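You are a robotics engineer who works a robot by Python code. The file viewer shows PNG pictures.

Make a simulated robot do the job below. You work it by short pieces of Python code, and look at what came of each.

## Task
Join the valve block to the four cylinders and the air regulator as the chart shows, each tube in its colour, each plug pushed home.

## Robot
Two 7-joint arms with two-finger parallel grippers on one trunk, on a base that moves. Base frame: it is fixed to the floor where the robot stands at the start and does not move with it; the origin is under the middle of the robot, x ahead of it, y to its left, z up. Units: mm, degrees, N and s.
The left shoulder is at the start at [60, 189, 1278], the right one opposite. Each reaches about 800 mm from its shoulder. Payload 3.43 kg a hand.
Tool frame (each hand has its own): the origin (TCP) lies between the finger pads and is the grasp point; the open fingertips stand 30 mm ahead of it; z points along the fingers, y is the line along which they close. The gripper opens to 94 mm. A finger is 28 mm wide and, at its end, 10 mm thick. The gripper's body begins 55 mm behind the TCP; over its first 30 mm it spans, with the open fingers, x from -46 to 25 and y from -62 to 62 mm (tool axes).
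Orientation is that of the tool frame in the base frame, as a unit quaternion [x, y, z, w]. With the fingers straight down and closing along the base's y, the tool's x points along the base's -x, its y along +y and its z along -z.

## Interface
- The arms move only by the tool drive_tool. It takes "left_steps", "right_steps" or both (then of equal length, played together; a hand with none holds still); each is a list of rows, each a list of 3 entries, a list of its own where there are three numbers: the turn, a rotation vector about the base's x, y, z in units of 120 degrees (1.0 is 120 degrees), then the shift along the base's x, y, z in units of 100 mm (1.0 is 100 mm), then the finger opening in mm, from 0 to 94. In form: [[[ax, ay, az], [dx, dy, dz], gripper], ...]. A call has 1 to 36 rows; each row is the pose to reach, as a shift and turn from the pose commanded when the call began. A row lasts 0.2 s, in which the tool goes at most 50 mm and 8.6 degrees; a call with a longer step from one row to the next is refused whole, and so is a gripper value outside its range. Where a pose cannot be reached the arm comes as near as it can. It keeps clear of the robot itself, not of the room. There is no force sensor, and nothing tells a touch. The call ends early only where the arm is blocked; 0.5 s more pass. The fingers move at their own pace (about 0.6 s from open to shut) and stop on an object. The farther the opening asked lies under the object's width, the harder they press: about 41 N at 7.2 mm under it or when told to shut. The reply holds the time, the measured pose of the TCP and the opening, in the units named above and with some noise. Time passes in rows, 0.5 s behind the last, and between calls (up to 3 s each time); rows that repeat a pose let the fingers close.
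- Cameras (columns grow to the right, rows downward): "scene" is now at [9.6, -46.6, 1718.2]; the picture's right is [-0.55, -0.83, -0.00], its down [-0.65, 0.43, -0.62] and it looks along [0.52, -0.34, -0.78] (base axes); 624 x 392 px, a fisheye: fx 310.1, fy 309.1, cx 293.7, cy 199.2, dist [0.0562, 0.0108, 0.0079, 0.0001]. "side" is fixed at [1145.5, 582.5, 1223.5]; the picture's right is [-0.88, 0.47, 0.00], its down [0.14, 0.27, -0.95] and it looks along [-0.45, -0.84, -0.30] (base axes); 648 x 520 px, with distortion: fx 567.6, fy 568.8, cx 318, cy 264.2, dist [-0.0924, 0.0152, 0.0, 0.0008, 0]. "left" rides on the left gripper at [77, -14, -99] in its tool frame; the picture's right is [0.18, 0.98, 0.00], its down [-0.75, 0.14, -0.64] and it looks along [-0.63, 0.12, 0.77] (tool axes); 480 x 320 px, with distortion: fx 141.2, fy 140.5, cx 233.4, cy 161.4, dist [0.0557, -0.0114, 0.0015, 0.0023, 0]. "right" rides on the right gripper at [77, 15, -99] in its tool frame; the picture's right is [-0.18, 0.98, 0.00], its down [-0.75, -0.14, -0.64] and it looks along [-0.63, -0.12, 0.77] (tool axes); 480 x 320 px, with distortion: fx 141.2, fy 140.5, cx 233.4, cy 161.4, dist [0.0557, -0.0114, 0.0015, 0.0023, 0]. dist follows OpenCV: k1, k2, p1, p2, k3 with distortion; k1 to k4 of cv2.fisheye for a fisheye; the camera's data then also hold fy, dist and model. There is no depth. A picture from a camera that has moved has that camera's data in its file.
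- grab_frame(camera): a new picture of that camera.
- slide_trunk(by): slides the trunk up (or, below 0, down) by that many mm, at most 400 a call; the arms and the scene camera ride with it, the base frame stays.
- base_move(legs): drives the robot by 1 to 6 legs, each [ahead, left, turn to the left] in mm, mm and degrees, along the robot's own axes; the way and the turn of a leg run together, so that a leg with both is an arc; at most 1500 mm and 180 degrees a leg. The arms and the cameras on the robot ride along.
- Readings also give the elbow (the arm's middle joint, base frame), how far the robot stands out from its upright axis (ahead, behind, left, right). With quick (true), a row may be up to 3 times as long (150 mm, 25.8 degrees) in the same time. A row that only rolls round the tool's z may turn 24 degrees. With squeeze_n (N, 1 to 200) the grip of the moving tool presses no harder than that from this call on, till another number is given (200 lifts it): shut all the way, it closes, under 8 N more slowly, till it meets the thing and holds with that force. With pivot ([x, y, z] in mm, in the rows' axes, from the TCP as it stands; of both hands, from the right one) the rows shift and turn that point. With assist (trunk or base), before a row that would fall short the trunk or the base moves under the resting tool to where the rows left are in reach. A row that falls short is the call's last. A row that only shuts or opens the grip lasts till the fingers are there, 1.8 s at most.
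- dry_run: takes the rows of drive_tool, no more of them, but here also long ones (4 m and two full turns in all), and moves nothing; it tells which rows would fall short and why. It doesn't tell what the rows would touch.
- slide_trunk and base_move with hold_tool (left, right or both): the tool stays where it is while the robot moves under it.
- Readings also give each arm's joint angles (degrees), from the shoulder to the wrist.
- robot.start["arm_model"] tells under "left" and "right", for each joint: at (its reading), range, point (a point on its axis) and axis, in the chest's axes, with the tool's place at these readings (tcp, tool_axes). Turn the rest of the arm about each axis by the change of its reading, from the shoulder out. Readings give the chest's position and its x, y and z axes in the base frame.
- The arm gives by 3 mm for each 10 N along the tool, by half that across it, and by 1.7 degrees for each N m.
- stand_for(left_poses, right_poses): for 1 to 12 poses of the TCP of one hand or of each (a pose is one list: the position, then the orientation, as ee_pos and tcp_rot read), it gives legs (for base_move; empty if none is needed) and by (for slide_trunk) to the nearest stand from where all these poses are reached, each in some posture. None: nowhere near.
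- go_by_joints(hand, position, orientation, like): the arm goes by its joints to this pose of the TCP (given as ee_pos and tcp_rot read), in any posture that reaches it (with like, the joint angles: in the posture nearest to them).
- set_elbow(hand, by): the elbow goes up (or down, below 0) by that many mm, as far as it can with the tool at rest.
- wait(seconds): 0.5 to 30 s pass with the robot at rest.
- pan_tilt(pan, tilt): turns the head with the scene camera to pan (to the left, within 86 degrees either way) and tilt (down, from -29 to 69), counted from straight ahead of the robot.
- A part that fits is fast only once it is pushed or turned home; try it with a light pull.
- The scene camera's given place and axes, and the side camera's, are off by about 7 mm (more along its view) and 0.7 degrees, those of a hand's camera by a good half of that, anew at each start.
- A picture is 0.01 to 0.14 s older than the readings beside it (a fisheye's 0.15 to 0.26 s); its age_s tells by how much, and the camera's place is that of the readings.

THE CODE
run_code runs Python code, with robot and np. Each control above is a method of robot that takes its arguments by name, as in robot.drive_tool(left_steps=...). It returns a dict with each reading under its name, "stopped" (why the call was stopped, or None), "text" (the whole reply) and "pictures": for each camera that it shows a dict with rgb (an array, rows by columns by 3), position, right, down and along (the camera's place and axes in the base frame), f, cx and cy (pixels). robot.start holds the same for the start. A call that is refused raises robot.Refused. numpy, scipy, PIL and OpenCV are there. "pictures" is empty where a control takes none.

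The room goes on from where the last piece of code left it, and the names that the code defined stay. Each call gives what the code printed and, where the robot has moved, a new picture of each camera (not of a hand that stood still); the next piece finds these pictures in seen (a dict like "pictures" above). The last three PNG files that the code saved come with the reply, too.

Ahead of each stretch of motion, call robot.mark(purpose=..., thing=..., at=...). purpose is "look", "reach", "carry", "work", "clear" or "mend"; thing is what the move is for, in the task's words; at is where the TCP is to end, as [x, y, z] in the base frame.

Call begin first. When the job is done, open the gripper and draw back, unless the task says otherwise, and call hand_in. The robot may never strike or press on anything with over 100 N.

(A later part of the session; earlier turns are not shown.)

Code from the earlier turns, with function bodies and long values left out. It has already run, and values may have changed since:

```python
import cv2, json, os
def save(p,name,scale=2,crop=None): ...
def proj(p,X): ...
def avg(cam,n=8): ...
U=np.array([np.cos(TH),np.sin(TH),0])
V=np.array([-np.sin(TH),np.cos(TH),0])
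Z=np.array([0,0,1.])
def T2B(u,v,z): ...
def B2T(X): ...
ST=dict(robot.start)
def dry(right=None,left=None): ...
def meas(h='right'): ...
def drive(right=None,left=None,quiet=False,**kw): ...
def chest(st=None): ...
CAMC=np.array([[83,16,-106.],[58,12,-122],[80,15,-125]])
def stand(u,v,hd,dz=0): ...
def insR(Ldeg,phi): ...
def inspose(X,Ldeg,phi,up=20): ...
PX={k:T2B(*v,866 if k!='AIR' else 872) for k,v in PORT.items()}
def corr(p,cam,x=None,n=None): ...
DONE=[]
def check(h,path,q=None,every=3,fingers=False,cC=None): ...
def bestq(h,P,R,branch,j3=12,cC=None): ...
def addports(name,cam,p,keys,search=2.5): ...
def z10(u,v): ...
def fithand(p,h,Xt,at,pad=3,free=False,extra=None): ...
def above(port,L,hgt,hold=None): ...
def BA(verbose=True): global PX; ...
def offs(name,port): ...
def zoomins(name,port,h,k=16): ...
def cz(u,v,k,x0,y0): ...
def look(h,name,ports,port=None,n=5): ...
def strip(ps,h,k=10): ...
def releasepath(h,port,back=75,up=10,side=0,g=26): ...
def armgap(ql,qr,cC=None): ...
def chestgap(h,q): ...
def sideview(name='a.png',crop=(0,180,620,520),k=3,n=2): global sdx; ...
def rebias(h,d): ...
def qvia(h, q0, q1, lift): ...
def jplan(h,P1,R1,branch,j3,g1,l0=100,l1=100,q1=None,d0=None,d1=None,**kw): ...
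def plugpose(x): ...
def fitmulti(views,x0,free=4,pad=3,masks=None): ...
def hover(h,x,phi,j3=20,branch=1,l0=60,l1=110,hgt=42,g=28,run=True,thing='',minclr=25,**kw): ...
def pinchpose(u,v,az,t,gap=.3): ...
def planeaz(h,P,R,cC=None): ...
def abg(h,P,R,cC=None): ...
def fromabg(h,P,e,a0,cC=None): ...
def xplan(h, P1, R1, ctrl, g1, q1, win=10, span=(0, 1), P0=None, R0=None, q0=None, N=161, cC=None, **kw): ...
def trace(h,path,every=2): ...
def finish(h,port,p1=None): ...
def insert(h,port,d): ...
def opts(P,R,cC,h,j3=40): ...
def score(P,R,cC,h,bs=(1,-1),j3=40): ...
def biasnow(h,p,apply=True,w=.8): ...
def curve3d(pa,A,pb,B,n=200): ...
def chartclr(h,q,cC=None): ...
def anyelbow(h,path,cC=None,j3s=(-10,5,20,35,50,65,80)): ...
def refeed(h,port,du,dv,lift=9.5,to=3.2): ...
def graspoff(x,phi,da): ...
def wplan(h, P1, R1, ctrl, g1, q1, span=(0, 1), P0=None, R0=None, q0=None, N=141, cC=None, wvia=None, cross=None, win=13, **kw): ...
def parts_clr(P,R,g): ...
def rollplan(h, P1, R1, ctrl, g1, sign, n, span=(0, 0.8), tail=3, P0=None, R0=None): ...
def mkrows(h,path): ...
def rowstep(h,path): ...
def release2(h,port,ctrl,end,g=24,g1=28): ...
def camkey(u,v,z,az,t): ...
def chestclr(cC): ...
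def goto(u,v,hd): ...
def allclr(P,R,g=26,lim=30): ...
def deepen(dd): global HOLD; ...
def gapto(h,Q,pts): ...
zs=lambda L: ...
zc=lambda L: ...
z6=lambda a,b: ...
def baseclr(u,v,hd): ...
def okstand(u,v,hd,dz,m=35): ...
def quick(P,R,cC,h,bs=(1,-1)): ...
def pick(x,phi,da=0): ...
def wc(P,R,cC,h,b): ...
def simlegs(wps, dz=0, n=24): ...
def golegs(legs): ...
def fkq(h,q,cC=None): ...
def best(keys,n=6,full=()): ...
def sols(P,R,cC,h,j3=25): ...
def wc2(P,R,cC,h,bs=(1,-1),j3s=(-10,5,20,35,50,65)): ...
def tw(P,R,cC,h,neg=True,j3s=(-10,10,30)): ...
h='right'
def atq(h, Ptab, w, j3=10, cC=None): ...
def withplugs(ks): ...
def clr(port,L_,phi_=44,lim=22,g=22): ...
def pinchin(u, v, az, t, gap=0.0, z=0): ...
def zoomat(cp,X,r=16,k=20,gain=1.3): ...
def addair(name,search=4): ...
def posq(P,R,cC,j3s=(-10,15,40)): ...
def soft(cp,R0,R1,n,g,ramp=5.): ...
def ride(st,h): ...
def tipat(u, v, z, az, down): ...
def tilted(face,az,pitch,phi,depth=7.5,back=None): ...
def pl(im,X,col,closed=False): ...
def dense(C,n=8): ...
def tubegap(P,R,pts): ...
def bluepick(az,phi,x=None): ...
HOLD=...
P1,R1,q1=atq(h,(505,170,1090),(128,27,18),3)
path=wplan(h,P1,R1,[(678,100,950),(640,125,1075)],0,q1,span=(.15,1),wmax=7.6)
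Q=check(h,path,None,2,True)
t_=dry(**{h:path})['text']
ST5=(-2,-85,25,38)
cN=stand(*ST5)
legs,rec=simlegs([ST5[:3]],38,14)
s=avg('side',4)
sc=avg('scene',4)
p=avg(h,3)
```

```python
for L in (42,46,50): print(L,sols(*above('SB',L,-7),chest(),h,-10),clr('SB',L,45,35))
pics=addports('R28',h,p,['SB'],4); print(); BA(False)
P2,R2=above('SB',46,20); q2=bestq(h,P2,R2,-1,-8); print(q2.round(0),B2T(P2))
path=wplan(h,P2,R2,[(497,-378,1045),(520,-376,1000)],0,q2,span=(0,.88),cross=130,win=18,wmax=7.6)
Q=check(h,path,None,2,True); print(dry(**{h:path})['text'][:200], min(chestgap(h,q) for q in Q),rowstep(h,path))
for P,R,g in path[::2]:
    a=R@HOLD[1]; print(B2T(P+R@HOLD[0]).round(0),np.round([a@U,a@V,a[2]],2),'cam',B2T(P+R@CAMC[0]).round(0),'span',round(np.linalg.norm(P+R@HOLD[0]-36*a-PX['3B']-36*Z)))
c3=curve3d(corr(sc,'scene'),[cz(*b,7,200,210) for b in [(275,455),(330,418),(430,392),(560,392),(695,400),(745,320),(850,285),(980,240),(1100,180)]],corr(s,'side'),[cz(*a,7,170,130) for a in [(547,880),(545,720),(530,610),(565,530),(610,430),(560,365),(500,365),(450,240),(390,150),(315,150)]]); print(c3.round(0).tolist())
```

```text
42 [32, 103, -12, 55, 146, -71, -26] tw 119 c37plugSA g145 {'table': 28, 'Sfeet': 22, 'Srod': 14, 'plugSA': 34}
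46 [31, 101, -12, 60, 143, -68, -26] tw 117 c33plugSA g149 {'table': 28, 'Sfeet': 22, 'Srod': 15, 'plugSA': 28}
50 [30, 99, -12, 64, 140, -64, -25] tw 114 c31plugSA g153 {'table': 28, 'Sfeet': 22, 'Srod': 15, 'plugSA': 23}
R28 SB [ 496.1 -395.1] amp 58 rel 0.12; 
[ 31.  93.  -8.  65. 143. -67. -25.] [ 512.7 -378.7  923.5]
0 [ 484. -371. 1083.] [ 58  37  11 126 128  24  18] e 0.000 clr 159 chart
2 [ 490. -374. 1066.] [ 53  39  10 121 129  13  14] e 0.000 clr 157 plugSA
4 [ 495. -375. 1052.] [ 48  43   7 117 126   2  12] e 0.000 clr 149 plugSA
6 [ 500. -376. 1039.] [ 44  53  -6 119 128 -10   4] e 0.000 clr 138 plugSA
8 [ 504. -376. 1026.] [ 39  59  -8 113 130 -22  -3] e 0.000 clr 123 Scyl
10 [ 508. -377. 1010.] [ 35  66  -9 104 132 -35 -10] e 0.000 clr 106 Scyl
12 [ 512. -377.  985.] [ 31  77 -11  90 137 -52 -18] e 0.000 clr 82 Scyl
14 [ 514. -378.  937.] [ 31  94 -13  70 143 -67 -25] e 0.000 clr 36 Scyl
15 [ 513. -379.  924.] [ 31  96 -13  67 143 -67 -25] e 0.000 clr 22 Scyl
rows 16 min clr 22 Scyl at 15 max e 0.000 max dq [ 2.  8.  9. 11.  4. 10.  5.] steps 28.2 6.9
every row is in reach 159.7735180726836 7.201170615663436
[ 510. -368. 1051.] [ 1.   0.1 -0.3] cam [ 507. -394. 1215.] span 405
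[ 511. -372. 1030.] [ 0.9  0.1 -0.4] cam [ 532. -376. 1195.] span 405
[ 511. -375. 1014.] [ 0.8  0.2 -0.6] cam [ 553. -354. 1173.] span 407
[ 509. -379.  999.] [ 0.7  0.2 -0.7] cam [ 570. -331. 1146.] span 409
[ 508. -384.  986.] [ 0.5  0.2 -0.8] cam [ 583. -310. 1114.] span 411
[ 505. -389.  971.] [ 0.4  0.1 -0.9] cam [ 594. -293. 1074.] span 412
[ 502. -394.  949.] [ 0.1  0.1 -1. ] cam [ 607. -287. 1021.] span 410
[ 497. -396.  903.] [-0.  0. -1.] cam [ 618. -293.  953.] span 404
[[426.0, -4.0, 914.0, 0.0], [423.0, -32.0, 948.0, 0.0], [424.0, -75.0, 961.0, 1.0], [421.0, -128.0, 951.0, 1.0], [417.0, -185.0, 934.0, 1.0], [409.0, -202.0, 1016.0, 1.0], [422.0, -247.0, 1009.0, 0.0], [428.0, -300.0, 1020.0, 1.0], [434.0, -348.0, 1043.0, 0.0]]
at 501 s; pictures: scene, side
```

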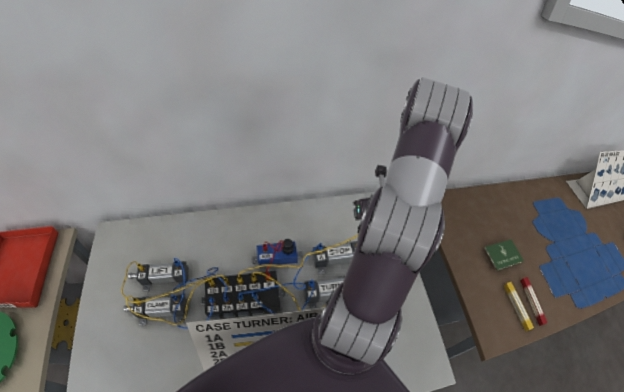

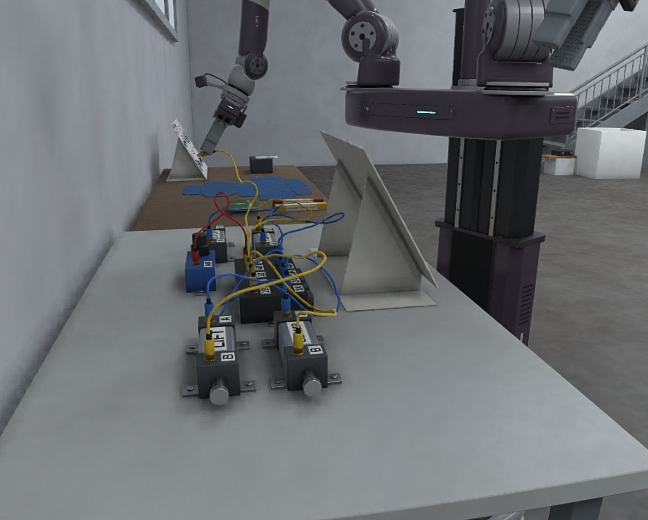

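```python
P2,R2=above('SB',44,20); q2=bestq(h,P2,R2,-1,-8)
path=wplan(h,P2,R2,[(495,-376,1045),(518,-376,1000)],0,q2,span=(0,.88),cross=130,win=18,wmax=7.6)
assert dry(**{h:path})['text'].startswith('every')
robot.mark(purpose='carry',thing='yellow plug to STOP B',at=P2.round(0).tolist())
r=drive(**{h:path})
p,sdx,pics=look(h,'R29',['SB']); BA(False); d=offs('R29','SB')
Xf,_,pic=fithand(p,h,HOLD[0],HOLD[1]); sc=avg('scene',3)
save(p,'a.png',3); save(sdx,'b.png',7,(140,150,330,300)); save(zoomins('R29','SB',h),'c.png',1)
```

```text
right T [ 513.5 -379.2  924.7] err(uvz) [0.26, 0.1, 1.18] ang 0.10 w 12.6 q [31.7, 93.5, -8.2, 64.0, 144.2, -67.8, -25.2] chest z 1315.8
R29 SB [ 496.7 -397.5] amp 82 rel 0.12; 
R29 pin-port (u,v) [0.91, 2.0] face height 21.58 tilt [0.11, 0.21] VN [-0.83, 0.01, -0.01, -0.0, -0.06, -0.02]
in hand face [6.85, 0.02, 40.75] phi 45.0 yaw 0.0 depth 6.9 foot s -22.1 front corner s -2.8 x [0.05, 0.02] e 5.7
at 504 s; pictures: scene, right, side, a.png, b.png, c.png
```

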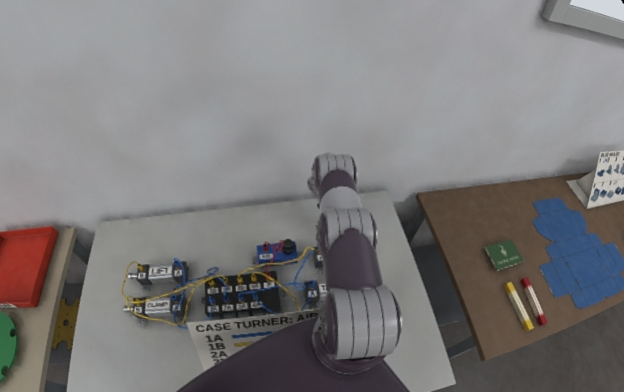

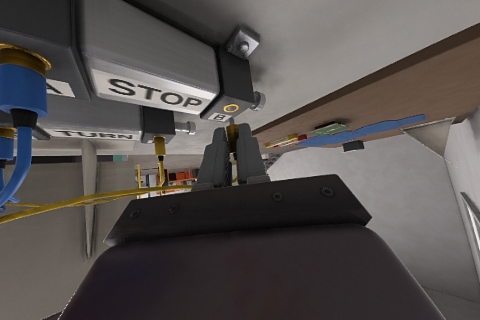

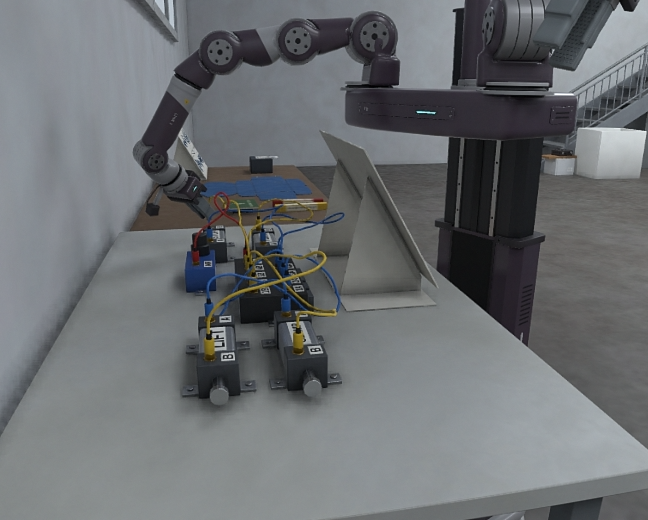

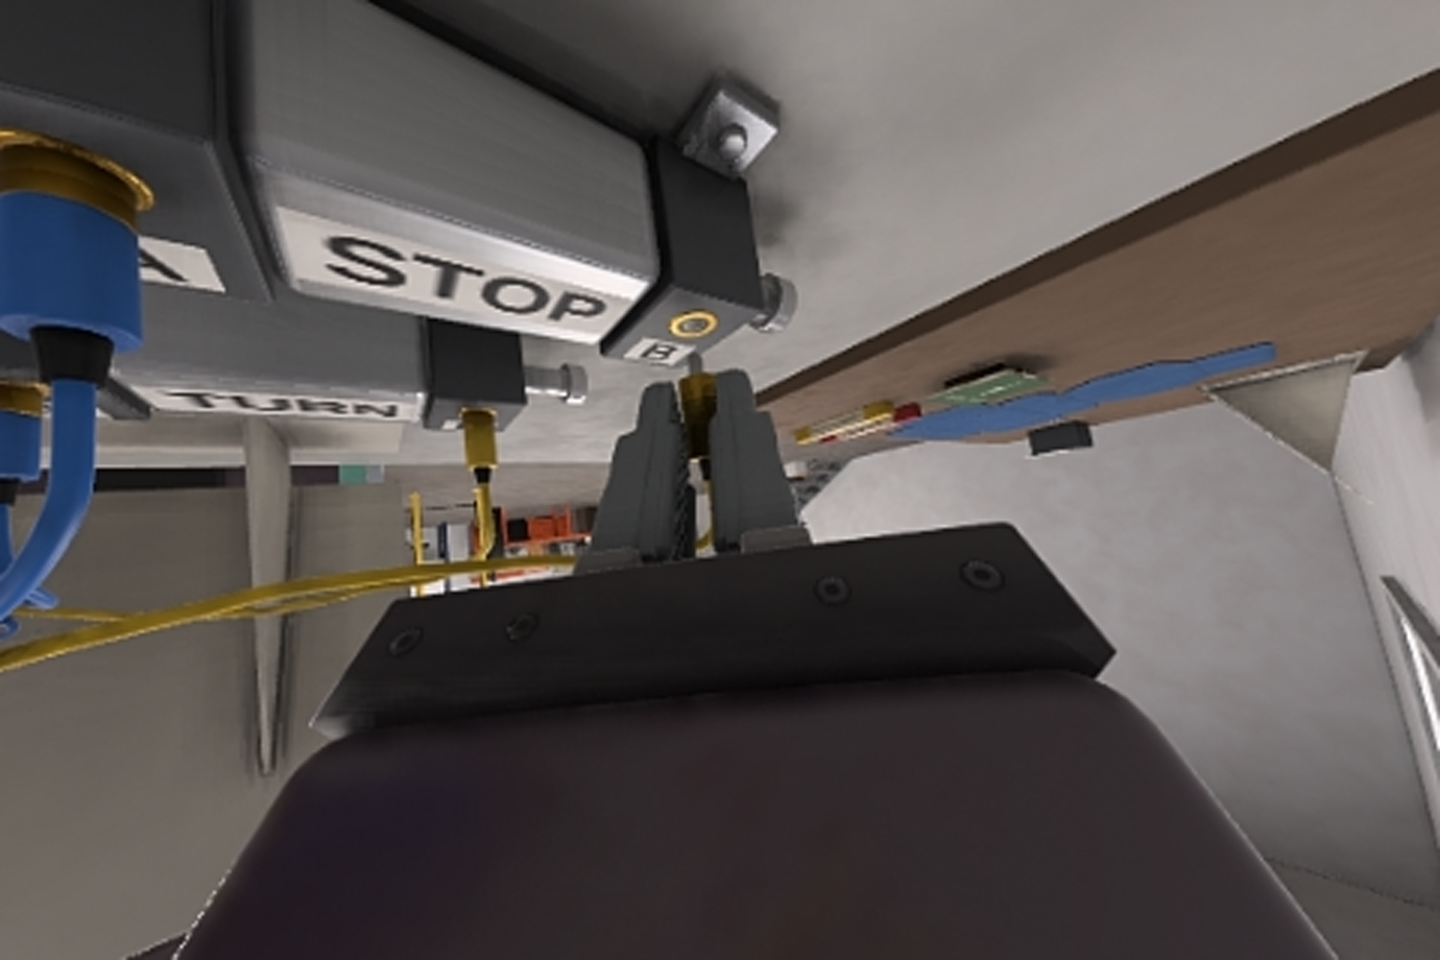

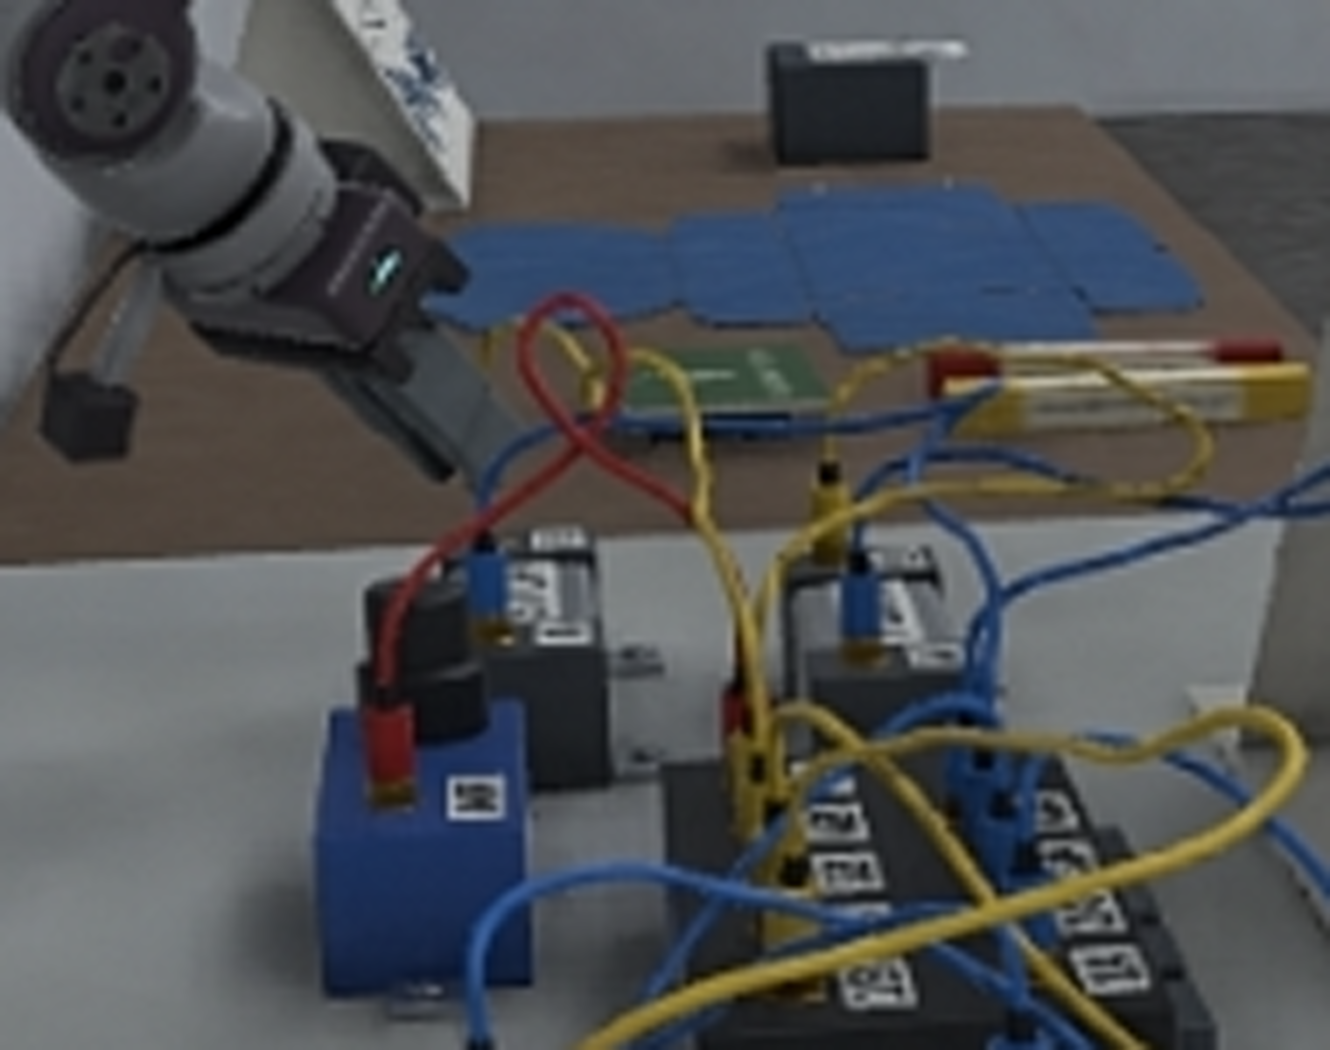

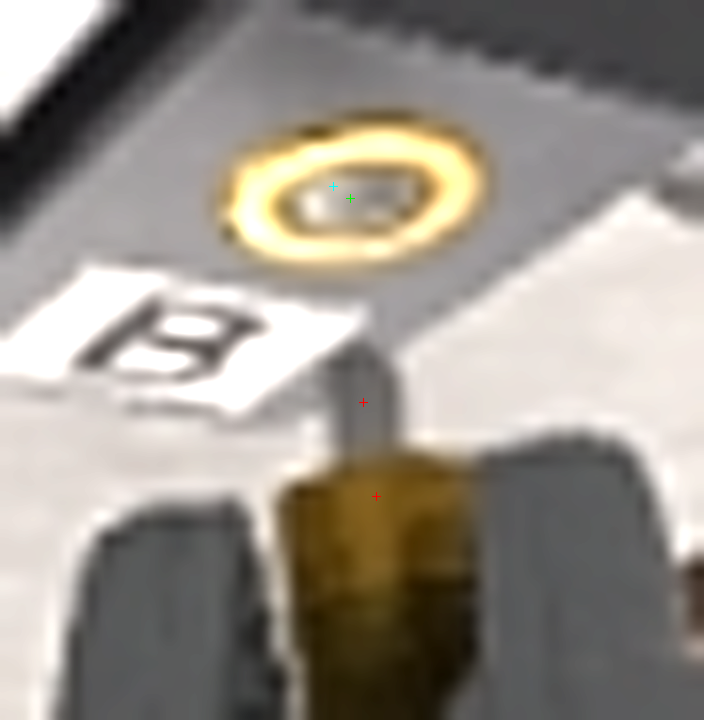

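```python
d=np.array([.6,1.85,21.5])/[.8,.8,1]; ok,ps=insert(h,'SB',d); print(ok); save(strip(ps,h),'a.png',1)
```

```text
right T [ 512.3 -380.2  909.2] err(uvz) [-0.48, 0.9, 2.52] ang 0.31 w 12.6 q [31.8, 96.7, -8.3, 60.3, 143.9, -68.4, -25.4] chest z 1316.8
   face h 6.06 (cmd 3.20) lag 2.86 lateral [-0.72, -0.14]
right T [ 513.4 -381.2  902.7] err(uvz) [0.64, -0.02, 5.72] ang 0.73 w 12.6 q [31.8, 98.8, -8.6, 57.6, 144.0, -69.6, -25.9] chest z 1317.4
   face h -0.41 (cmd -6.50) lag 6.09 lateral [-0.44, 0.01]
right T [ 513.  -381.8  903.2] err(uvz) [0.3, -0.64, -2.57] ang 0.39 w 12.6 q [32.0, 96.8, -7.9, 60.3, 144.1, -67.5, -25.4] chest z 1316.6
   face h 0.47 (cmd 2.29) lag -1.81 lateral [0.18, -1.26]
   shift press->pull px [-0.03999999910593033, -0.38999998569488525]
True
at 507 s; pictures: scene, right, side, a.png
```

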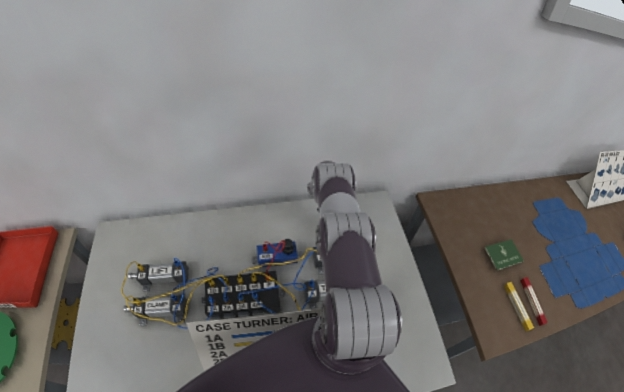

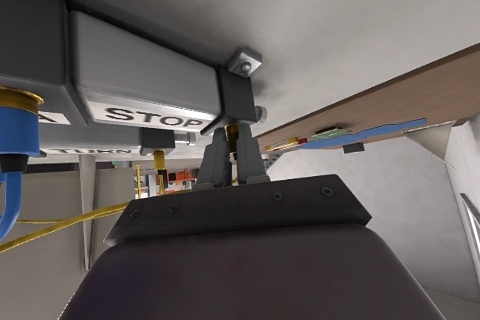

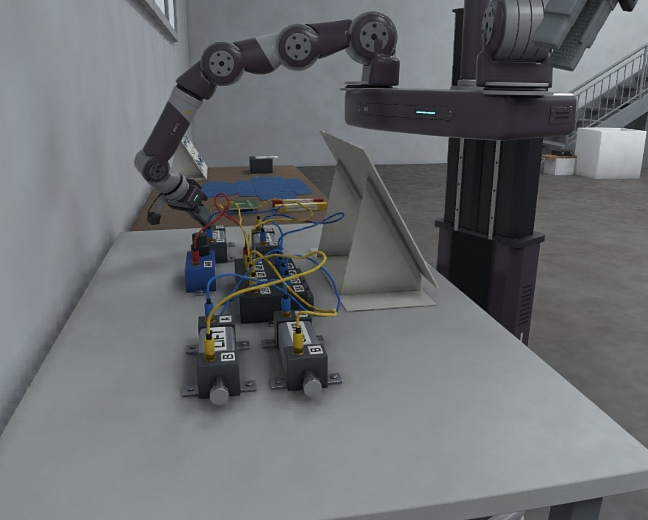

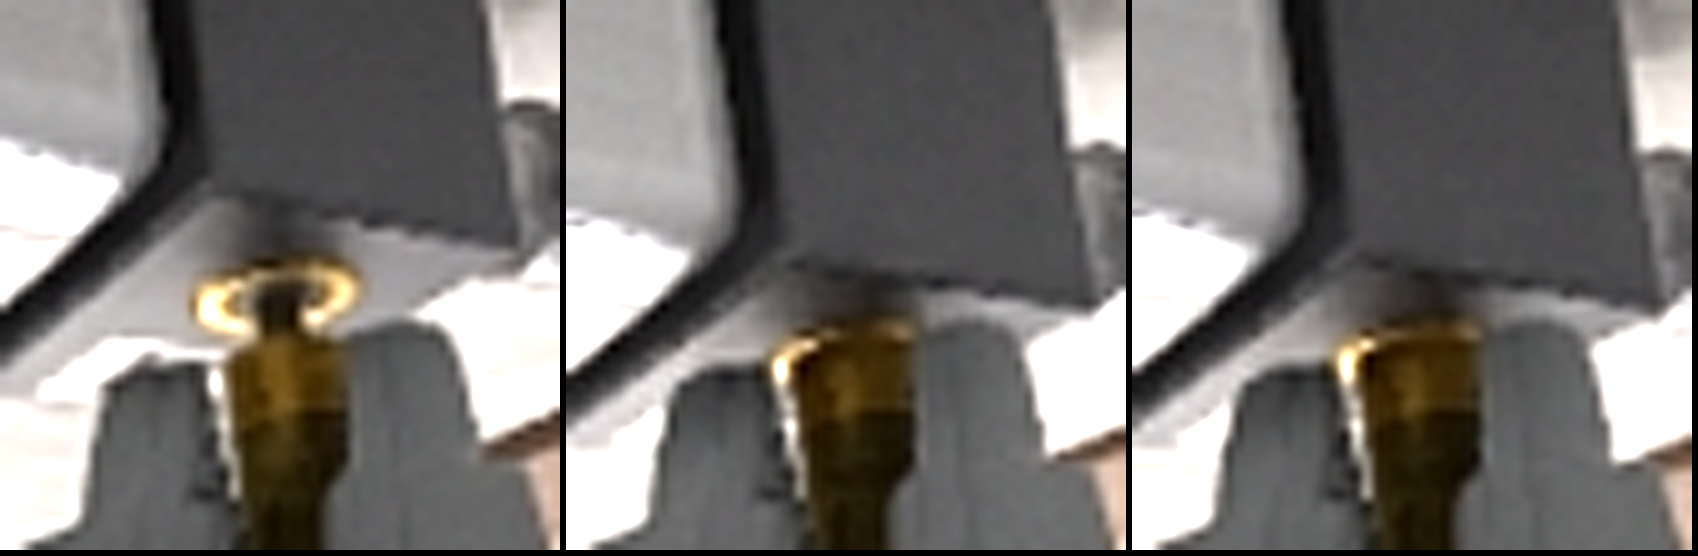

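```python
withplugs(['SB'])
R1=insR(25,38); P1=T2B(545,-335,1070); print(sols(P1,R1,chest(),h,-5)); q1=bestq(h,P1,R1,-1,-5)
P0,Rc,_=releasepath(h,'SB'); t=B2T(P0-Rc[:,2]*95); print(t)
path=[(P0,Rc,24)]+wplan(h,P1,R1,[tuple(t)],40,q1,span=(.25,1),wmax=7.6,P0=P0,R0=Rc,g0=24)
path=[(P,R,24 if i<3 else g) for i,(P,R,g) in enumerate(path)]
Q=check(h,path,None,1,True); print(dry(**{h:path})['text'][:200], min(chestgap(h,q) for q in Q),rowstep(h,path))
```

```text
[32, 72, -4, 66, 161, -80, -22] tw 138 c45wall g202
[ 561.1 -334.5  970.9]
0 [ 513. -381.  904.] [ 32  98  -8  59 144 -68 -26] e 0.000 clr 2 plugSB
1 [ 519. -375.  913.] [ 31  96  -8  60 144 -68 -26] e 0.000 clr 1 plugSB
2 [ 532. -362.  936.] [ 29  92  -8  63 144 -68 -26] e 0.000 clr 22 plugSB
3 [ 543. -349.  969.] [ 28  88  -9  65 148 -71 -25] e 0.000 clr 57 plugSB
4 [ 548. -341.  999.] [ 29  85 -11  66 152 -74 -24] e 0.000 clr 52 wall
5 [ 549. -337. 1029.] [ 30  82 -12  67 157 -77 -23] e 0.000 clr 45 wall
6 [ 547. -335. 1057.] [ 31  78 -13  69 160 -79 -22] e 0.000 clr 44 wall
7 [ 545. -335. 1070.] [ 32  76 -13  71 161 -80 -22] e 0.000 clr 45 wall
rows 8 min clr 1 plugSB at 1 max e 0.000 max dq [2. 4. 1. 3. 5. 3. 1.] steps 37.1 6.4
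every row is in reach 150.85248000386596 6.414557881401824
at 507 s; pictures: scene, side
```

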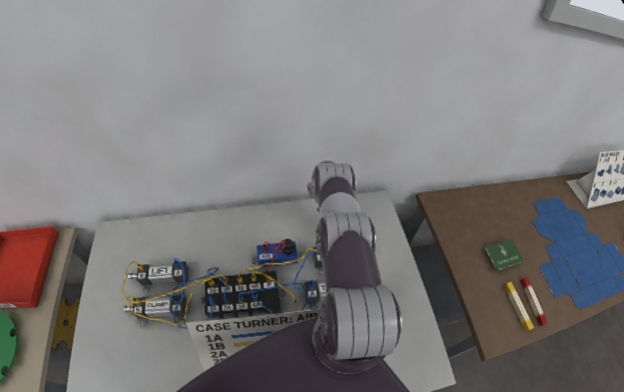

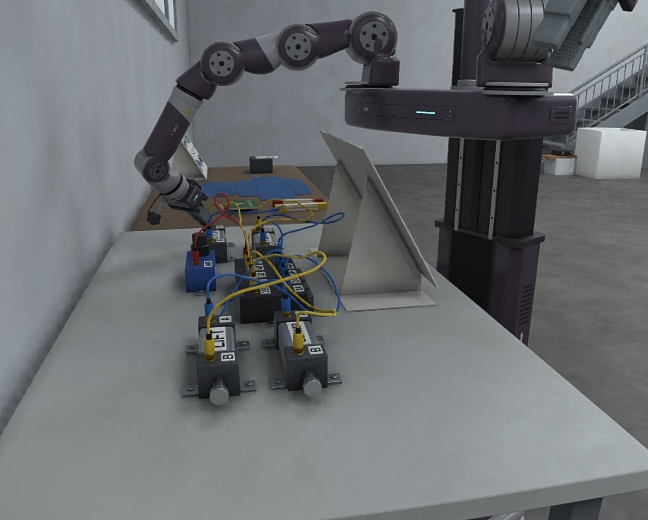

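```python
R1=insR(34,36); P1=T2B(545,-330,1075); q1=bestq(h,P1,R1,-1,-5)
path=[(P0,Rc,24)]+wplan(h,P1,R1,[tuple(t)],40,q1,span=(.25,1),wmax=7.6,P0=P0,R0=Rc,g0=24)
path=[(P,R,24 if i<3 else g) for i,(P,R,g) in enumerate(path)]
Q=check(h,path,None,3,True); assert dry(**{h:path})['text'].startswith('every')
robot.mark(purpose='clear',thing='yellow plug in STOP B',at=P1.round(0).tolist())
r=drive(**{h:path}); D0=list(DONE)
p=avg(h,6); s=avg('side',8); sc=avg('scene',8); pl_=avg('left',4)
save(p,'a.png',4,(0,0,380,240)); save(s,'b.png',7,(170,180,360,410)); save(sc,'c.png',6,(110,220,370,350))
```

```text
0 [ 513. -381.  904.] [ 32  98  -8  59 144 -68 -26] e 0.000 clr 2 plugSB
3 [ 542. -350.  966.] [ 28  88  -9  66 146 -69 -26] e 0.000 clr 54 plugSB
6 [ 547. -331. 1063.] [ 30  73 -11  76 157 -73 -26] e 0.000 clr 57 wall
7 [ 545. -330. 1075.] [ 30  71 -12  78 158 -73 -26] e 0.000 clr 59 wall
rows 8 min clr 1 plugSB at 1 max e 0.000 max dq [2. 5. 1. 3. 4. 2. 0.] steps 35.6 4.9
right T [ 544.5 -329.6 1075.2] err(uvz) [-0.54, 0.38, 0.2] ang 0.19 w 39.8 q [29.5, 70.1, -9.4, 77.0, 157.7, -73.5, -25.7] chest z 1317.1
at 510 s; pictures: scene, right, side, a.png, b.png, c.png
```

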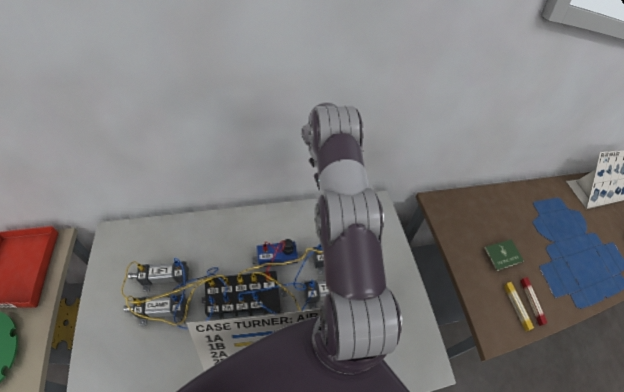

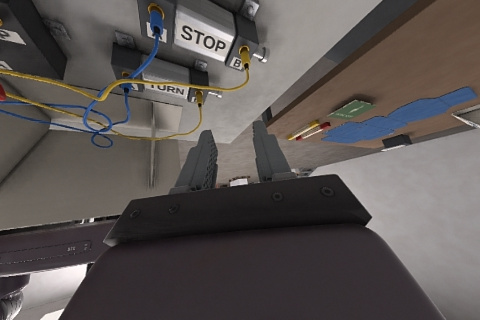

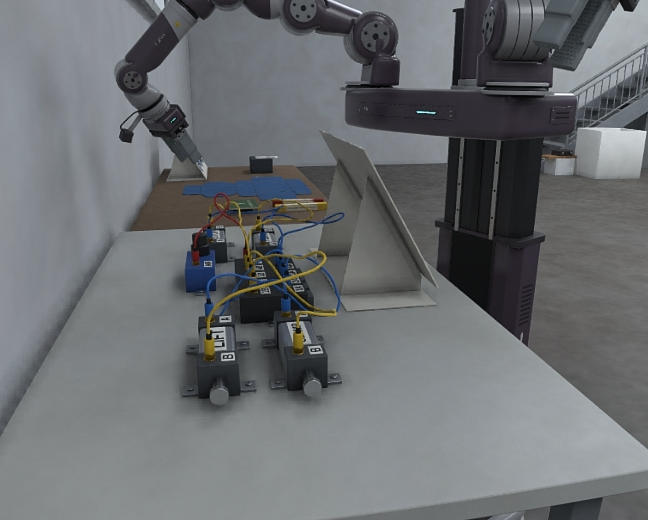

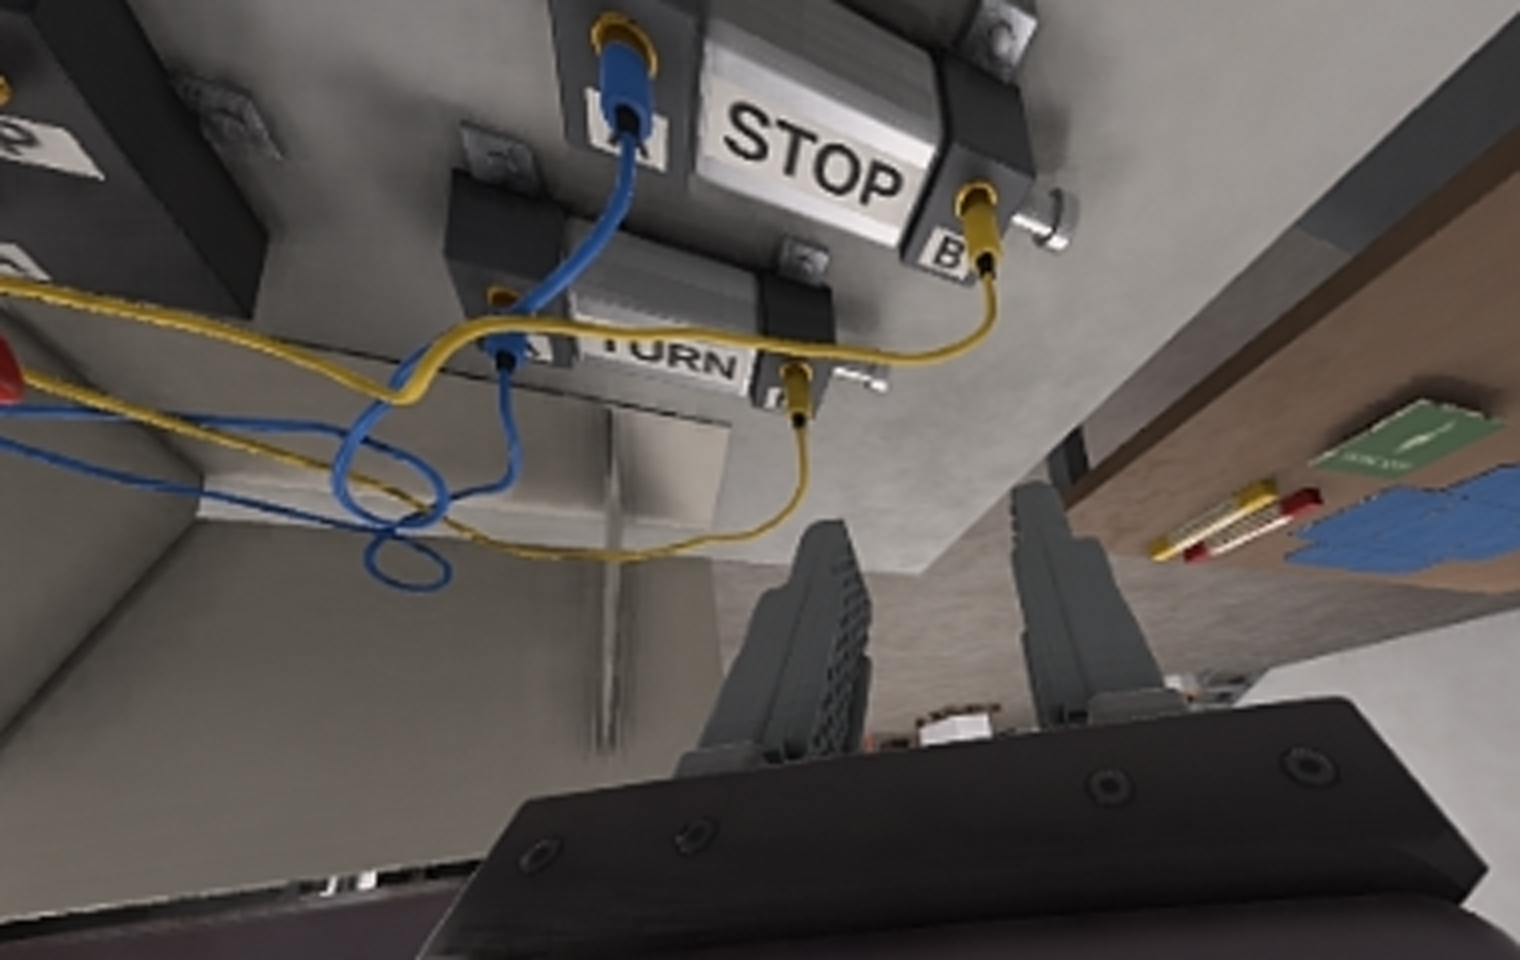

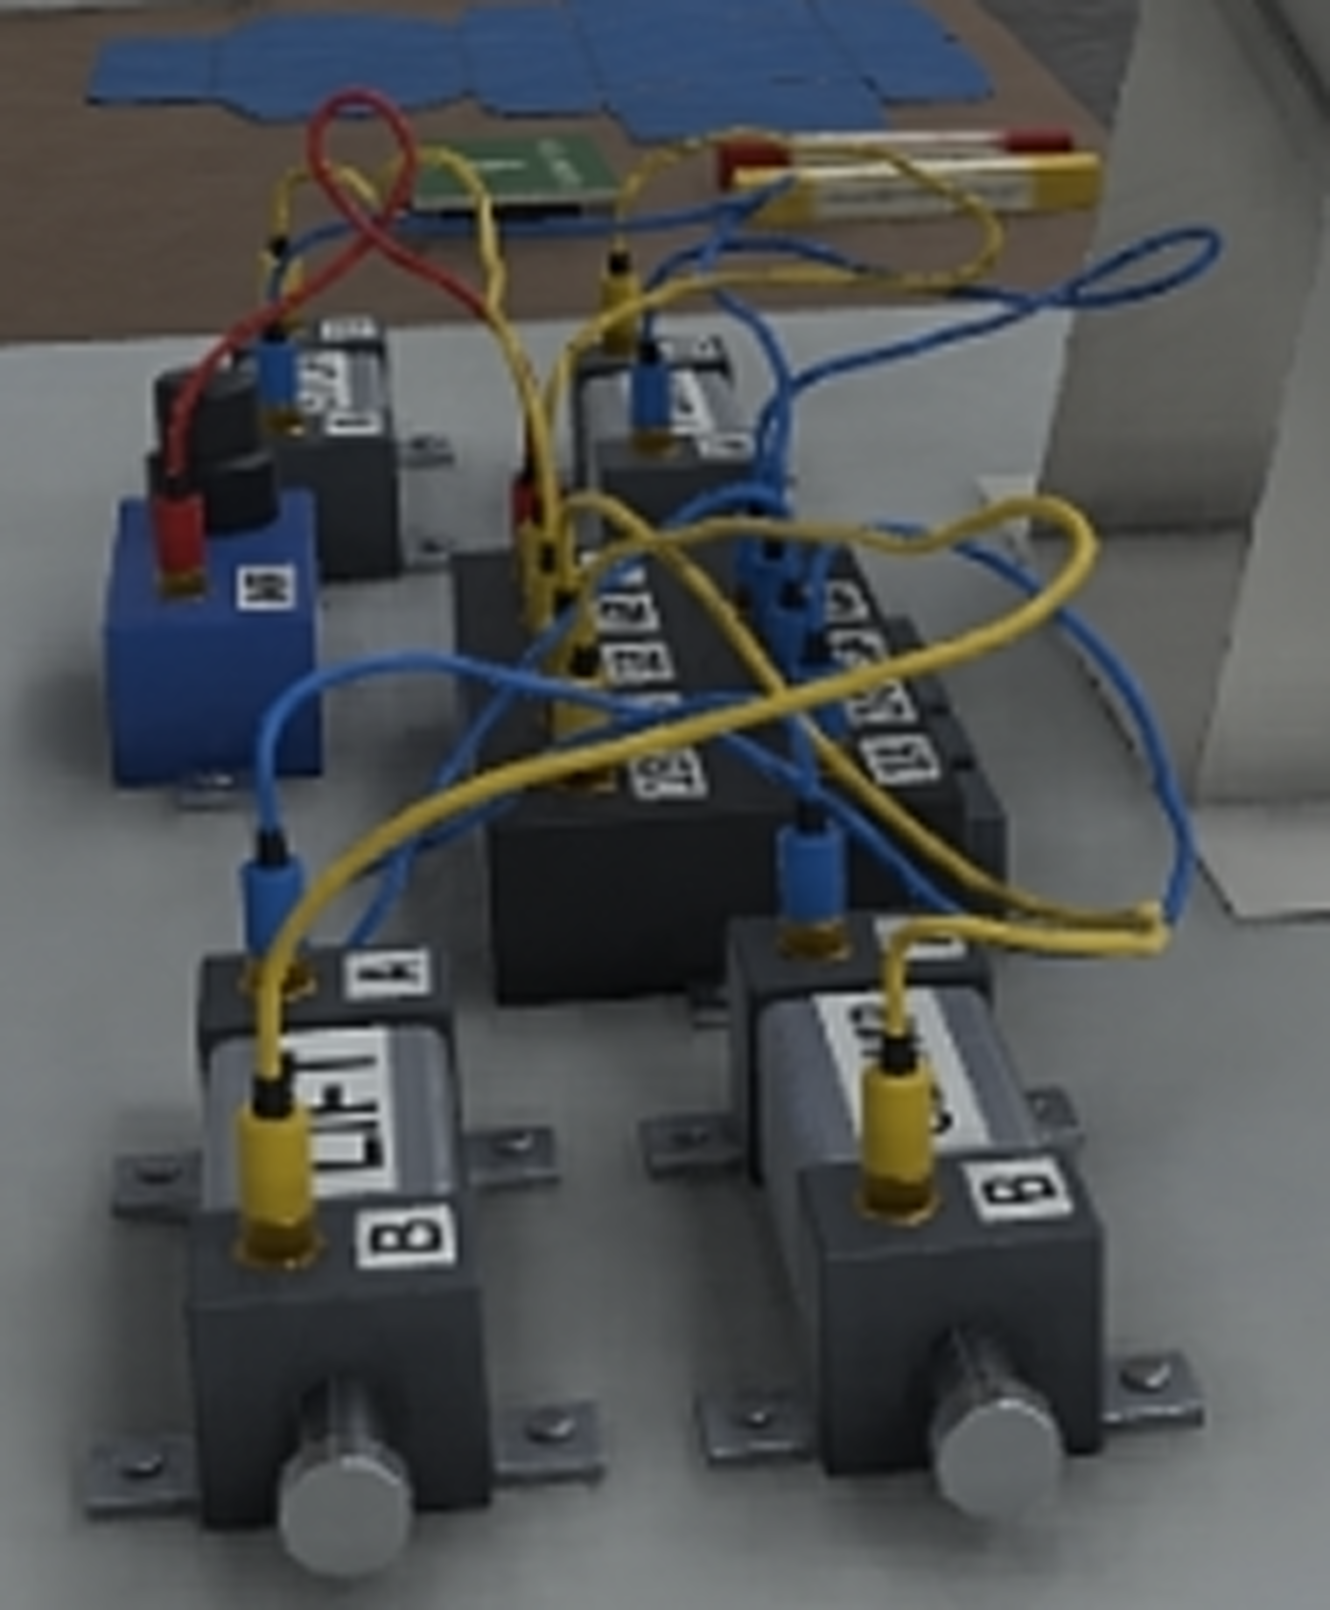

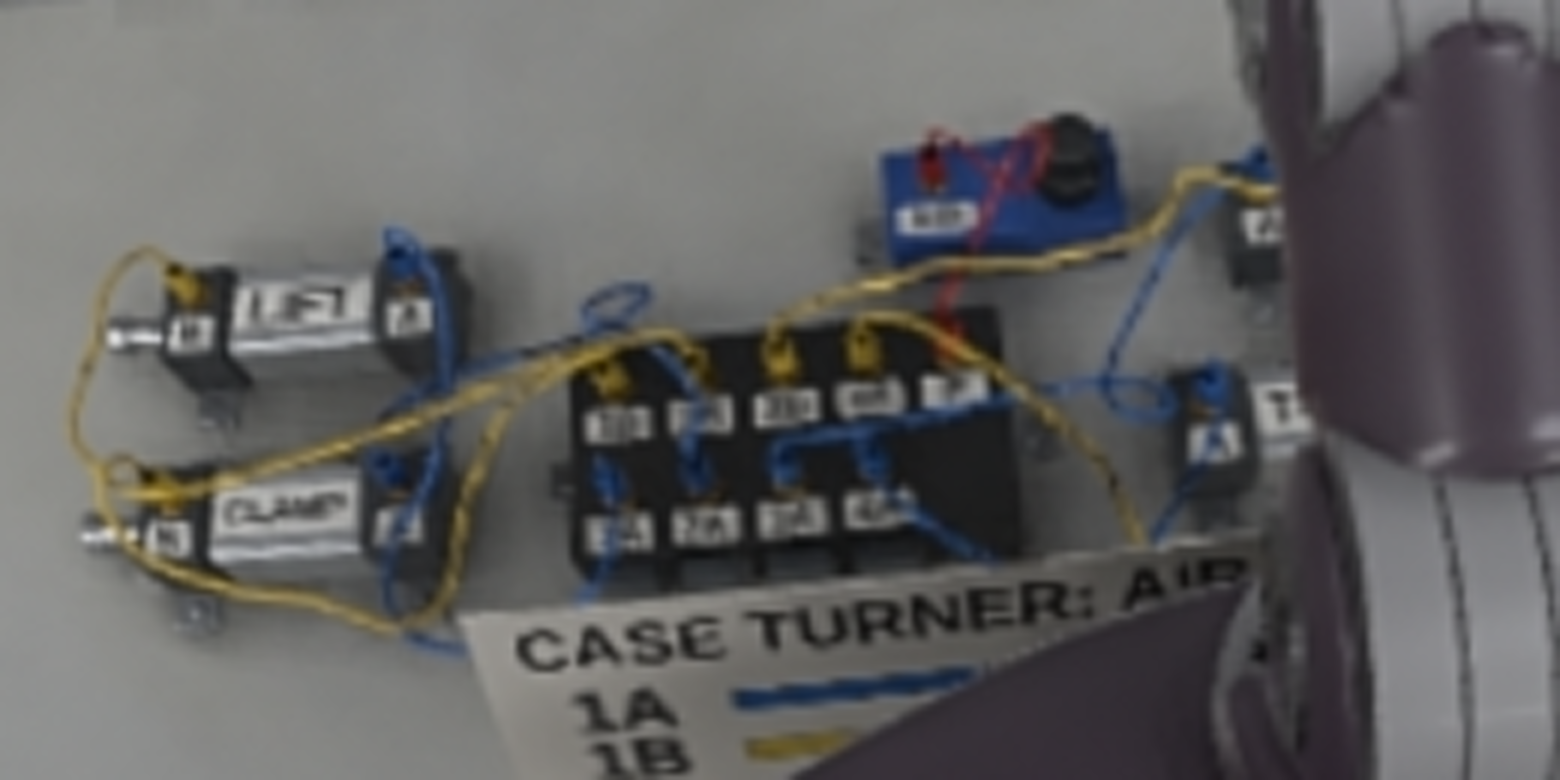

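```python
cs=corr(s,'side'); I=np.array(s.get('rgbf',s['rgb']),float); from scipy.ndimage import map_coordinates
keys=['LA','LB','CA','CB','1A','2A','3A','4A','1B','2B','3B','4B','P','AIR','SA','SB','TA','TB']; ims=[]
for k in keys:
    c=proj(cs,PX[k]+22*Z)[0]; kk=9; x0,y0=int(c[0])-10,int(c[1])-19
    im=np.clip(cv2.resize(s['rgb'][y0:y0+38,x0:x0+20],None,fx=kk,fy=kk,interpolation=cv2.INTER_CUBIC)*1.6,0,255).astype(np.uint8)
    for hh,col in ((0,(0,255,0)),(28,(255,255,255)),(36,(255,0,255))):
        t=(proj(cs,PX[k]+hh*Z)[0]-[x0,y0]+.5)*kk-.5; cv2.drawMarker(im,(int(t[0]),int(t[1])),col,cv2.MARKER_CROSS,10,1)
    cv2.putText(im,k,(2,16),0,.6,(255,255,255),2); ims.append(im)
save(np.vstack([np.hstack(ims[:9]),np.hstack(ims[9:])]),'a.png',1)
s0=robot.start['pictures']['side']['rgb']; save(np.hstack([s0[110:480,80:470],s['rgb'][110:480,80:470]]),'b.png',2)
print(ST['left_gripper_width'],ST['right_gripper_width'],B2T(meas('left')[0]),B2T(meas('right')[0]))
```

```text
28.5 39.8 [ 139.3  508.5 1274.8] [ 544.5 -329.6 1075.2]
at 510 s; pictures: a.png, b.png
```

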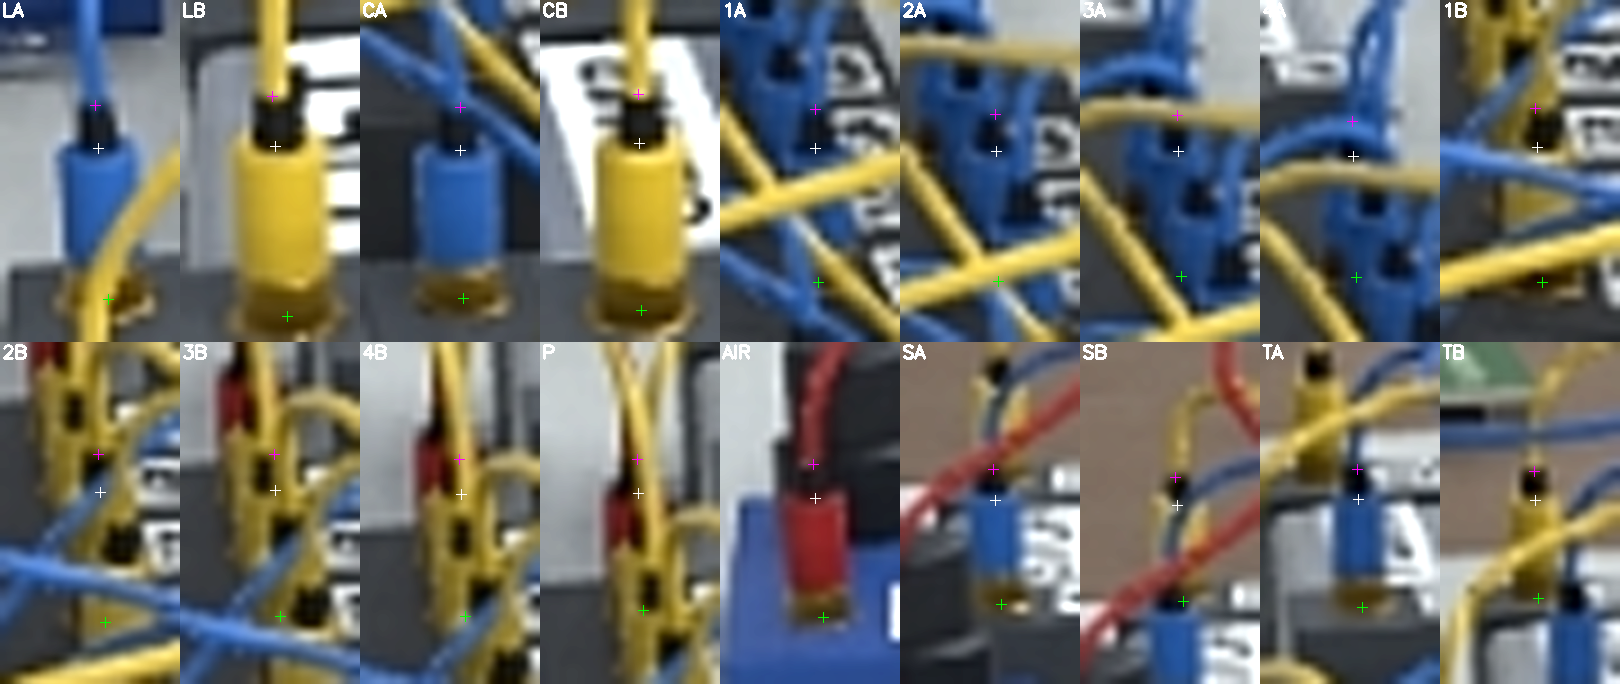

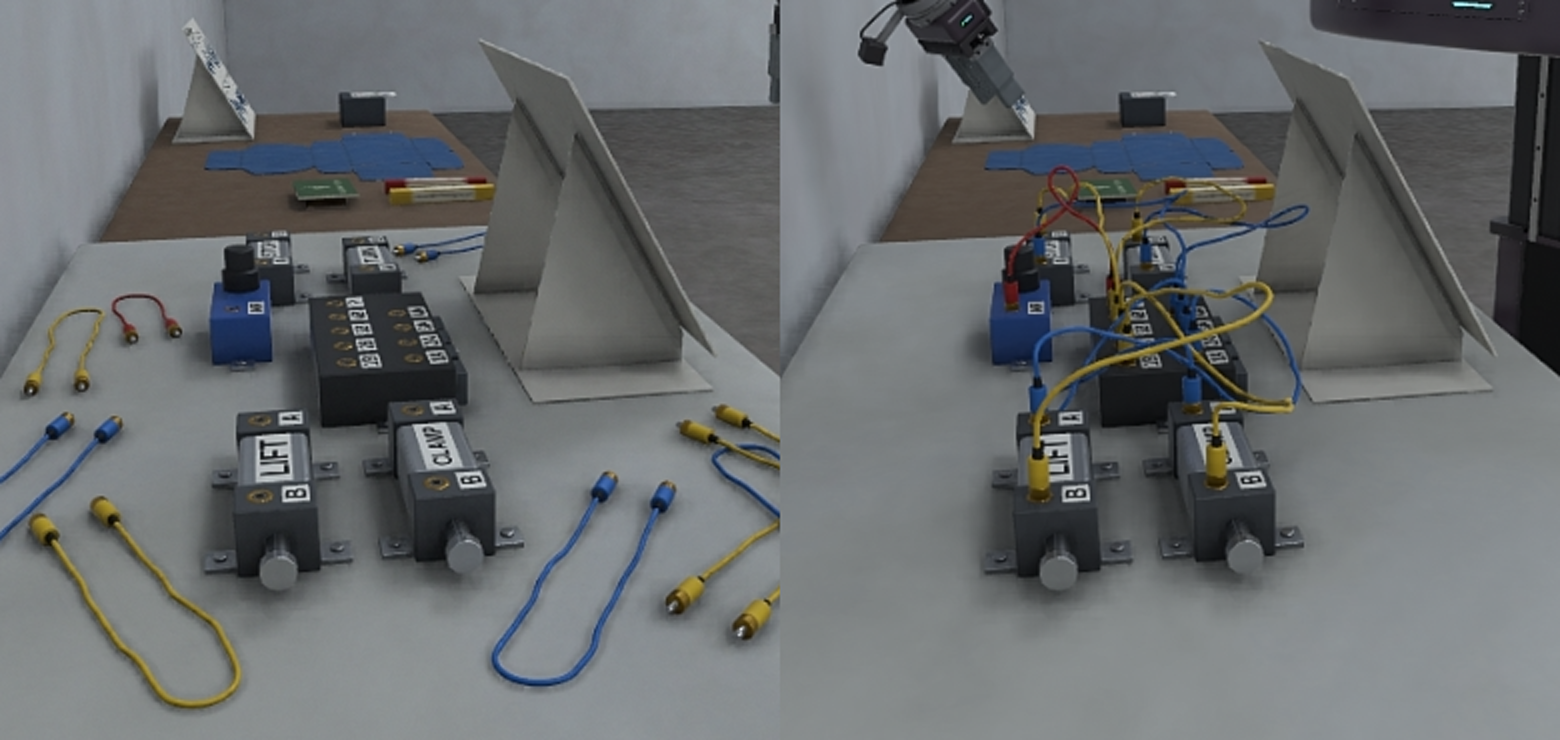

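Request:
hand_in()

```text
Handed in.
```

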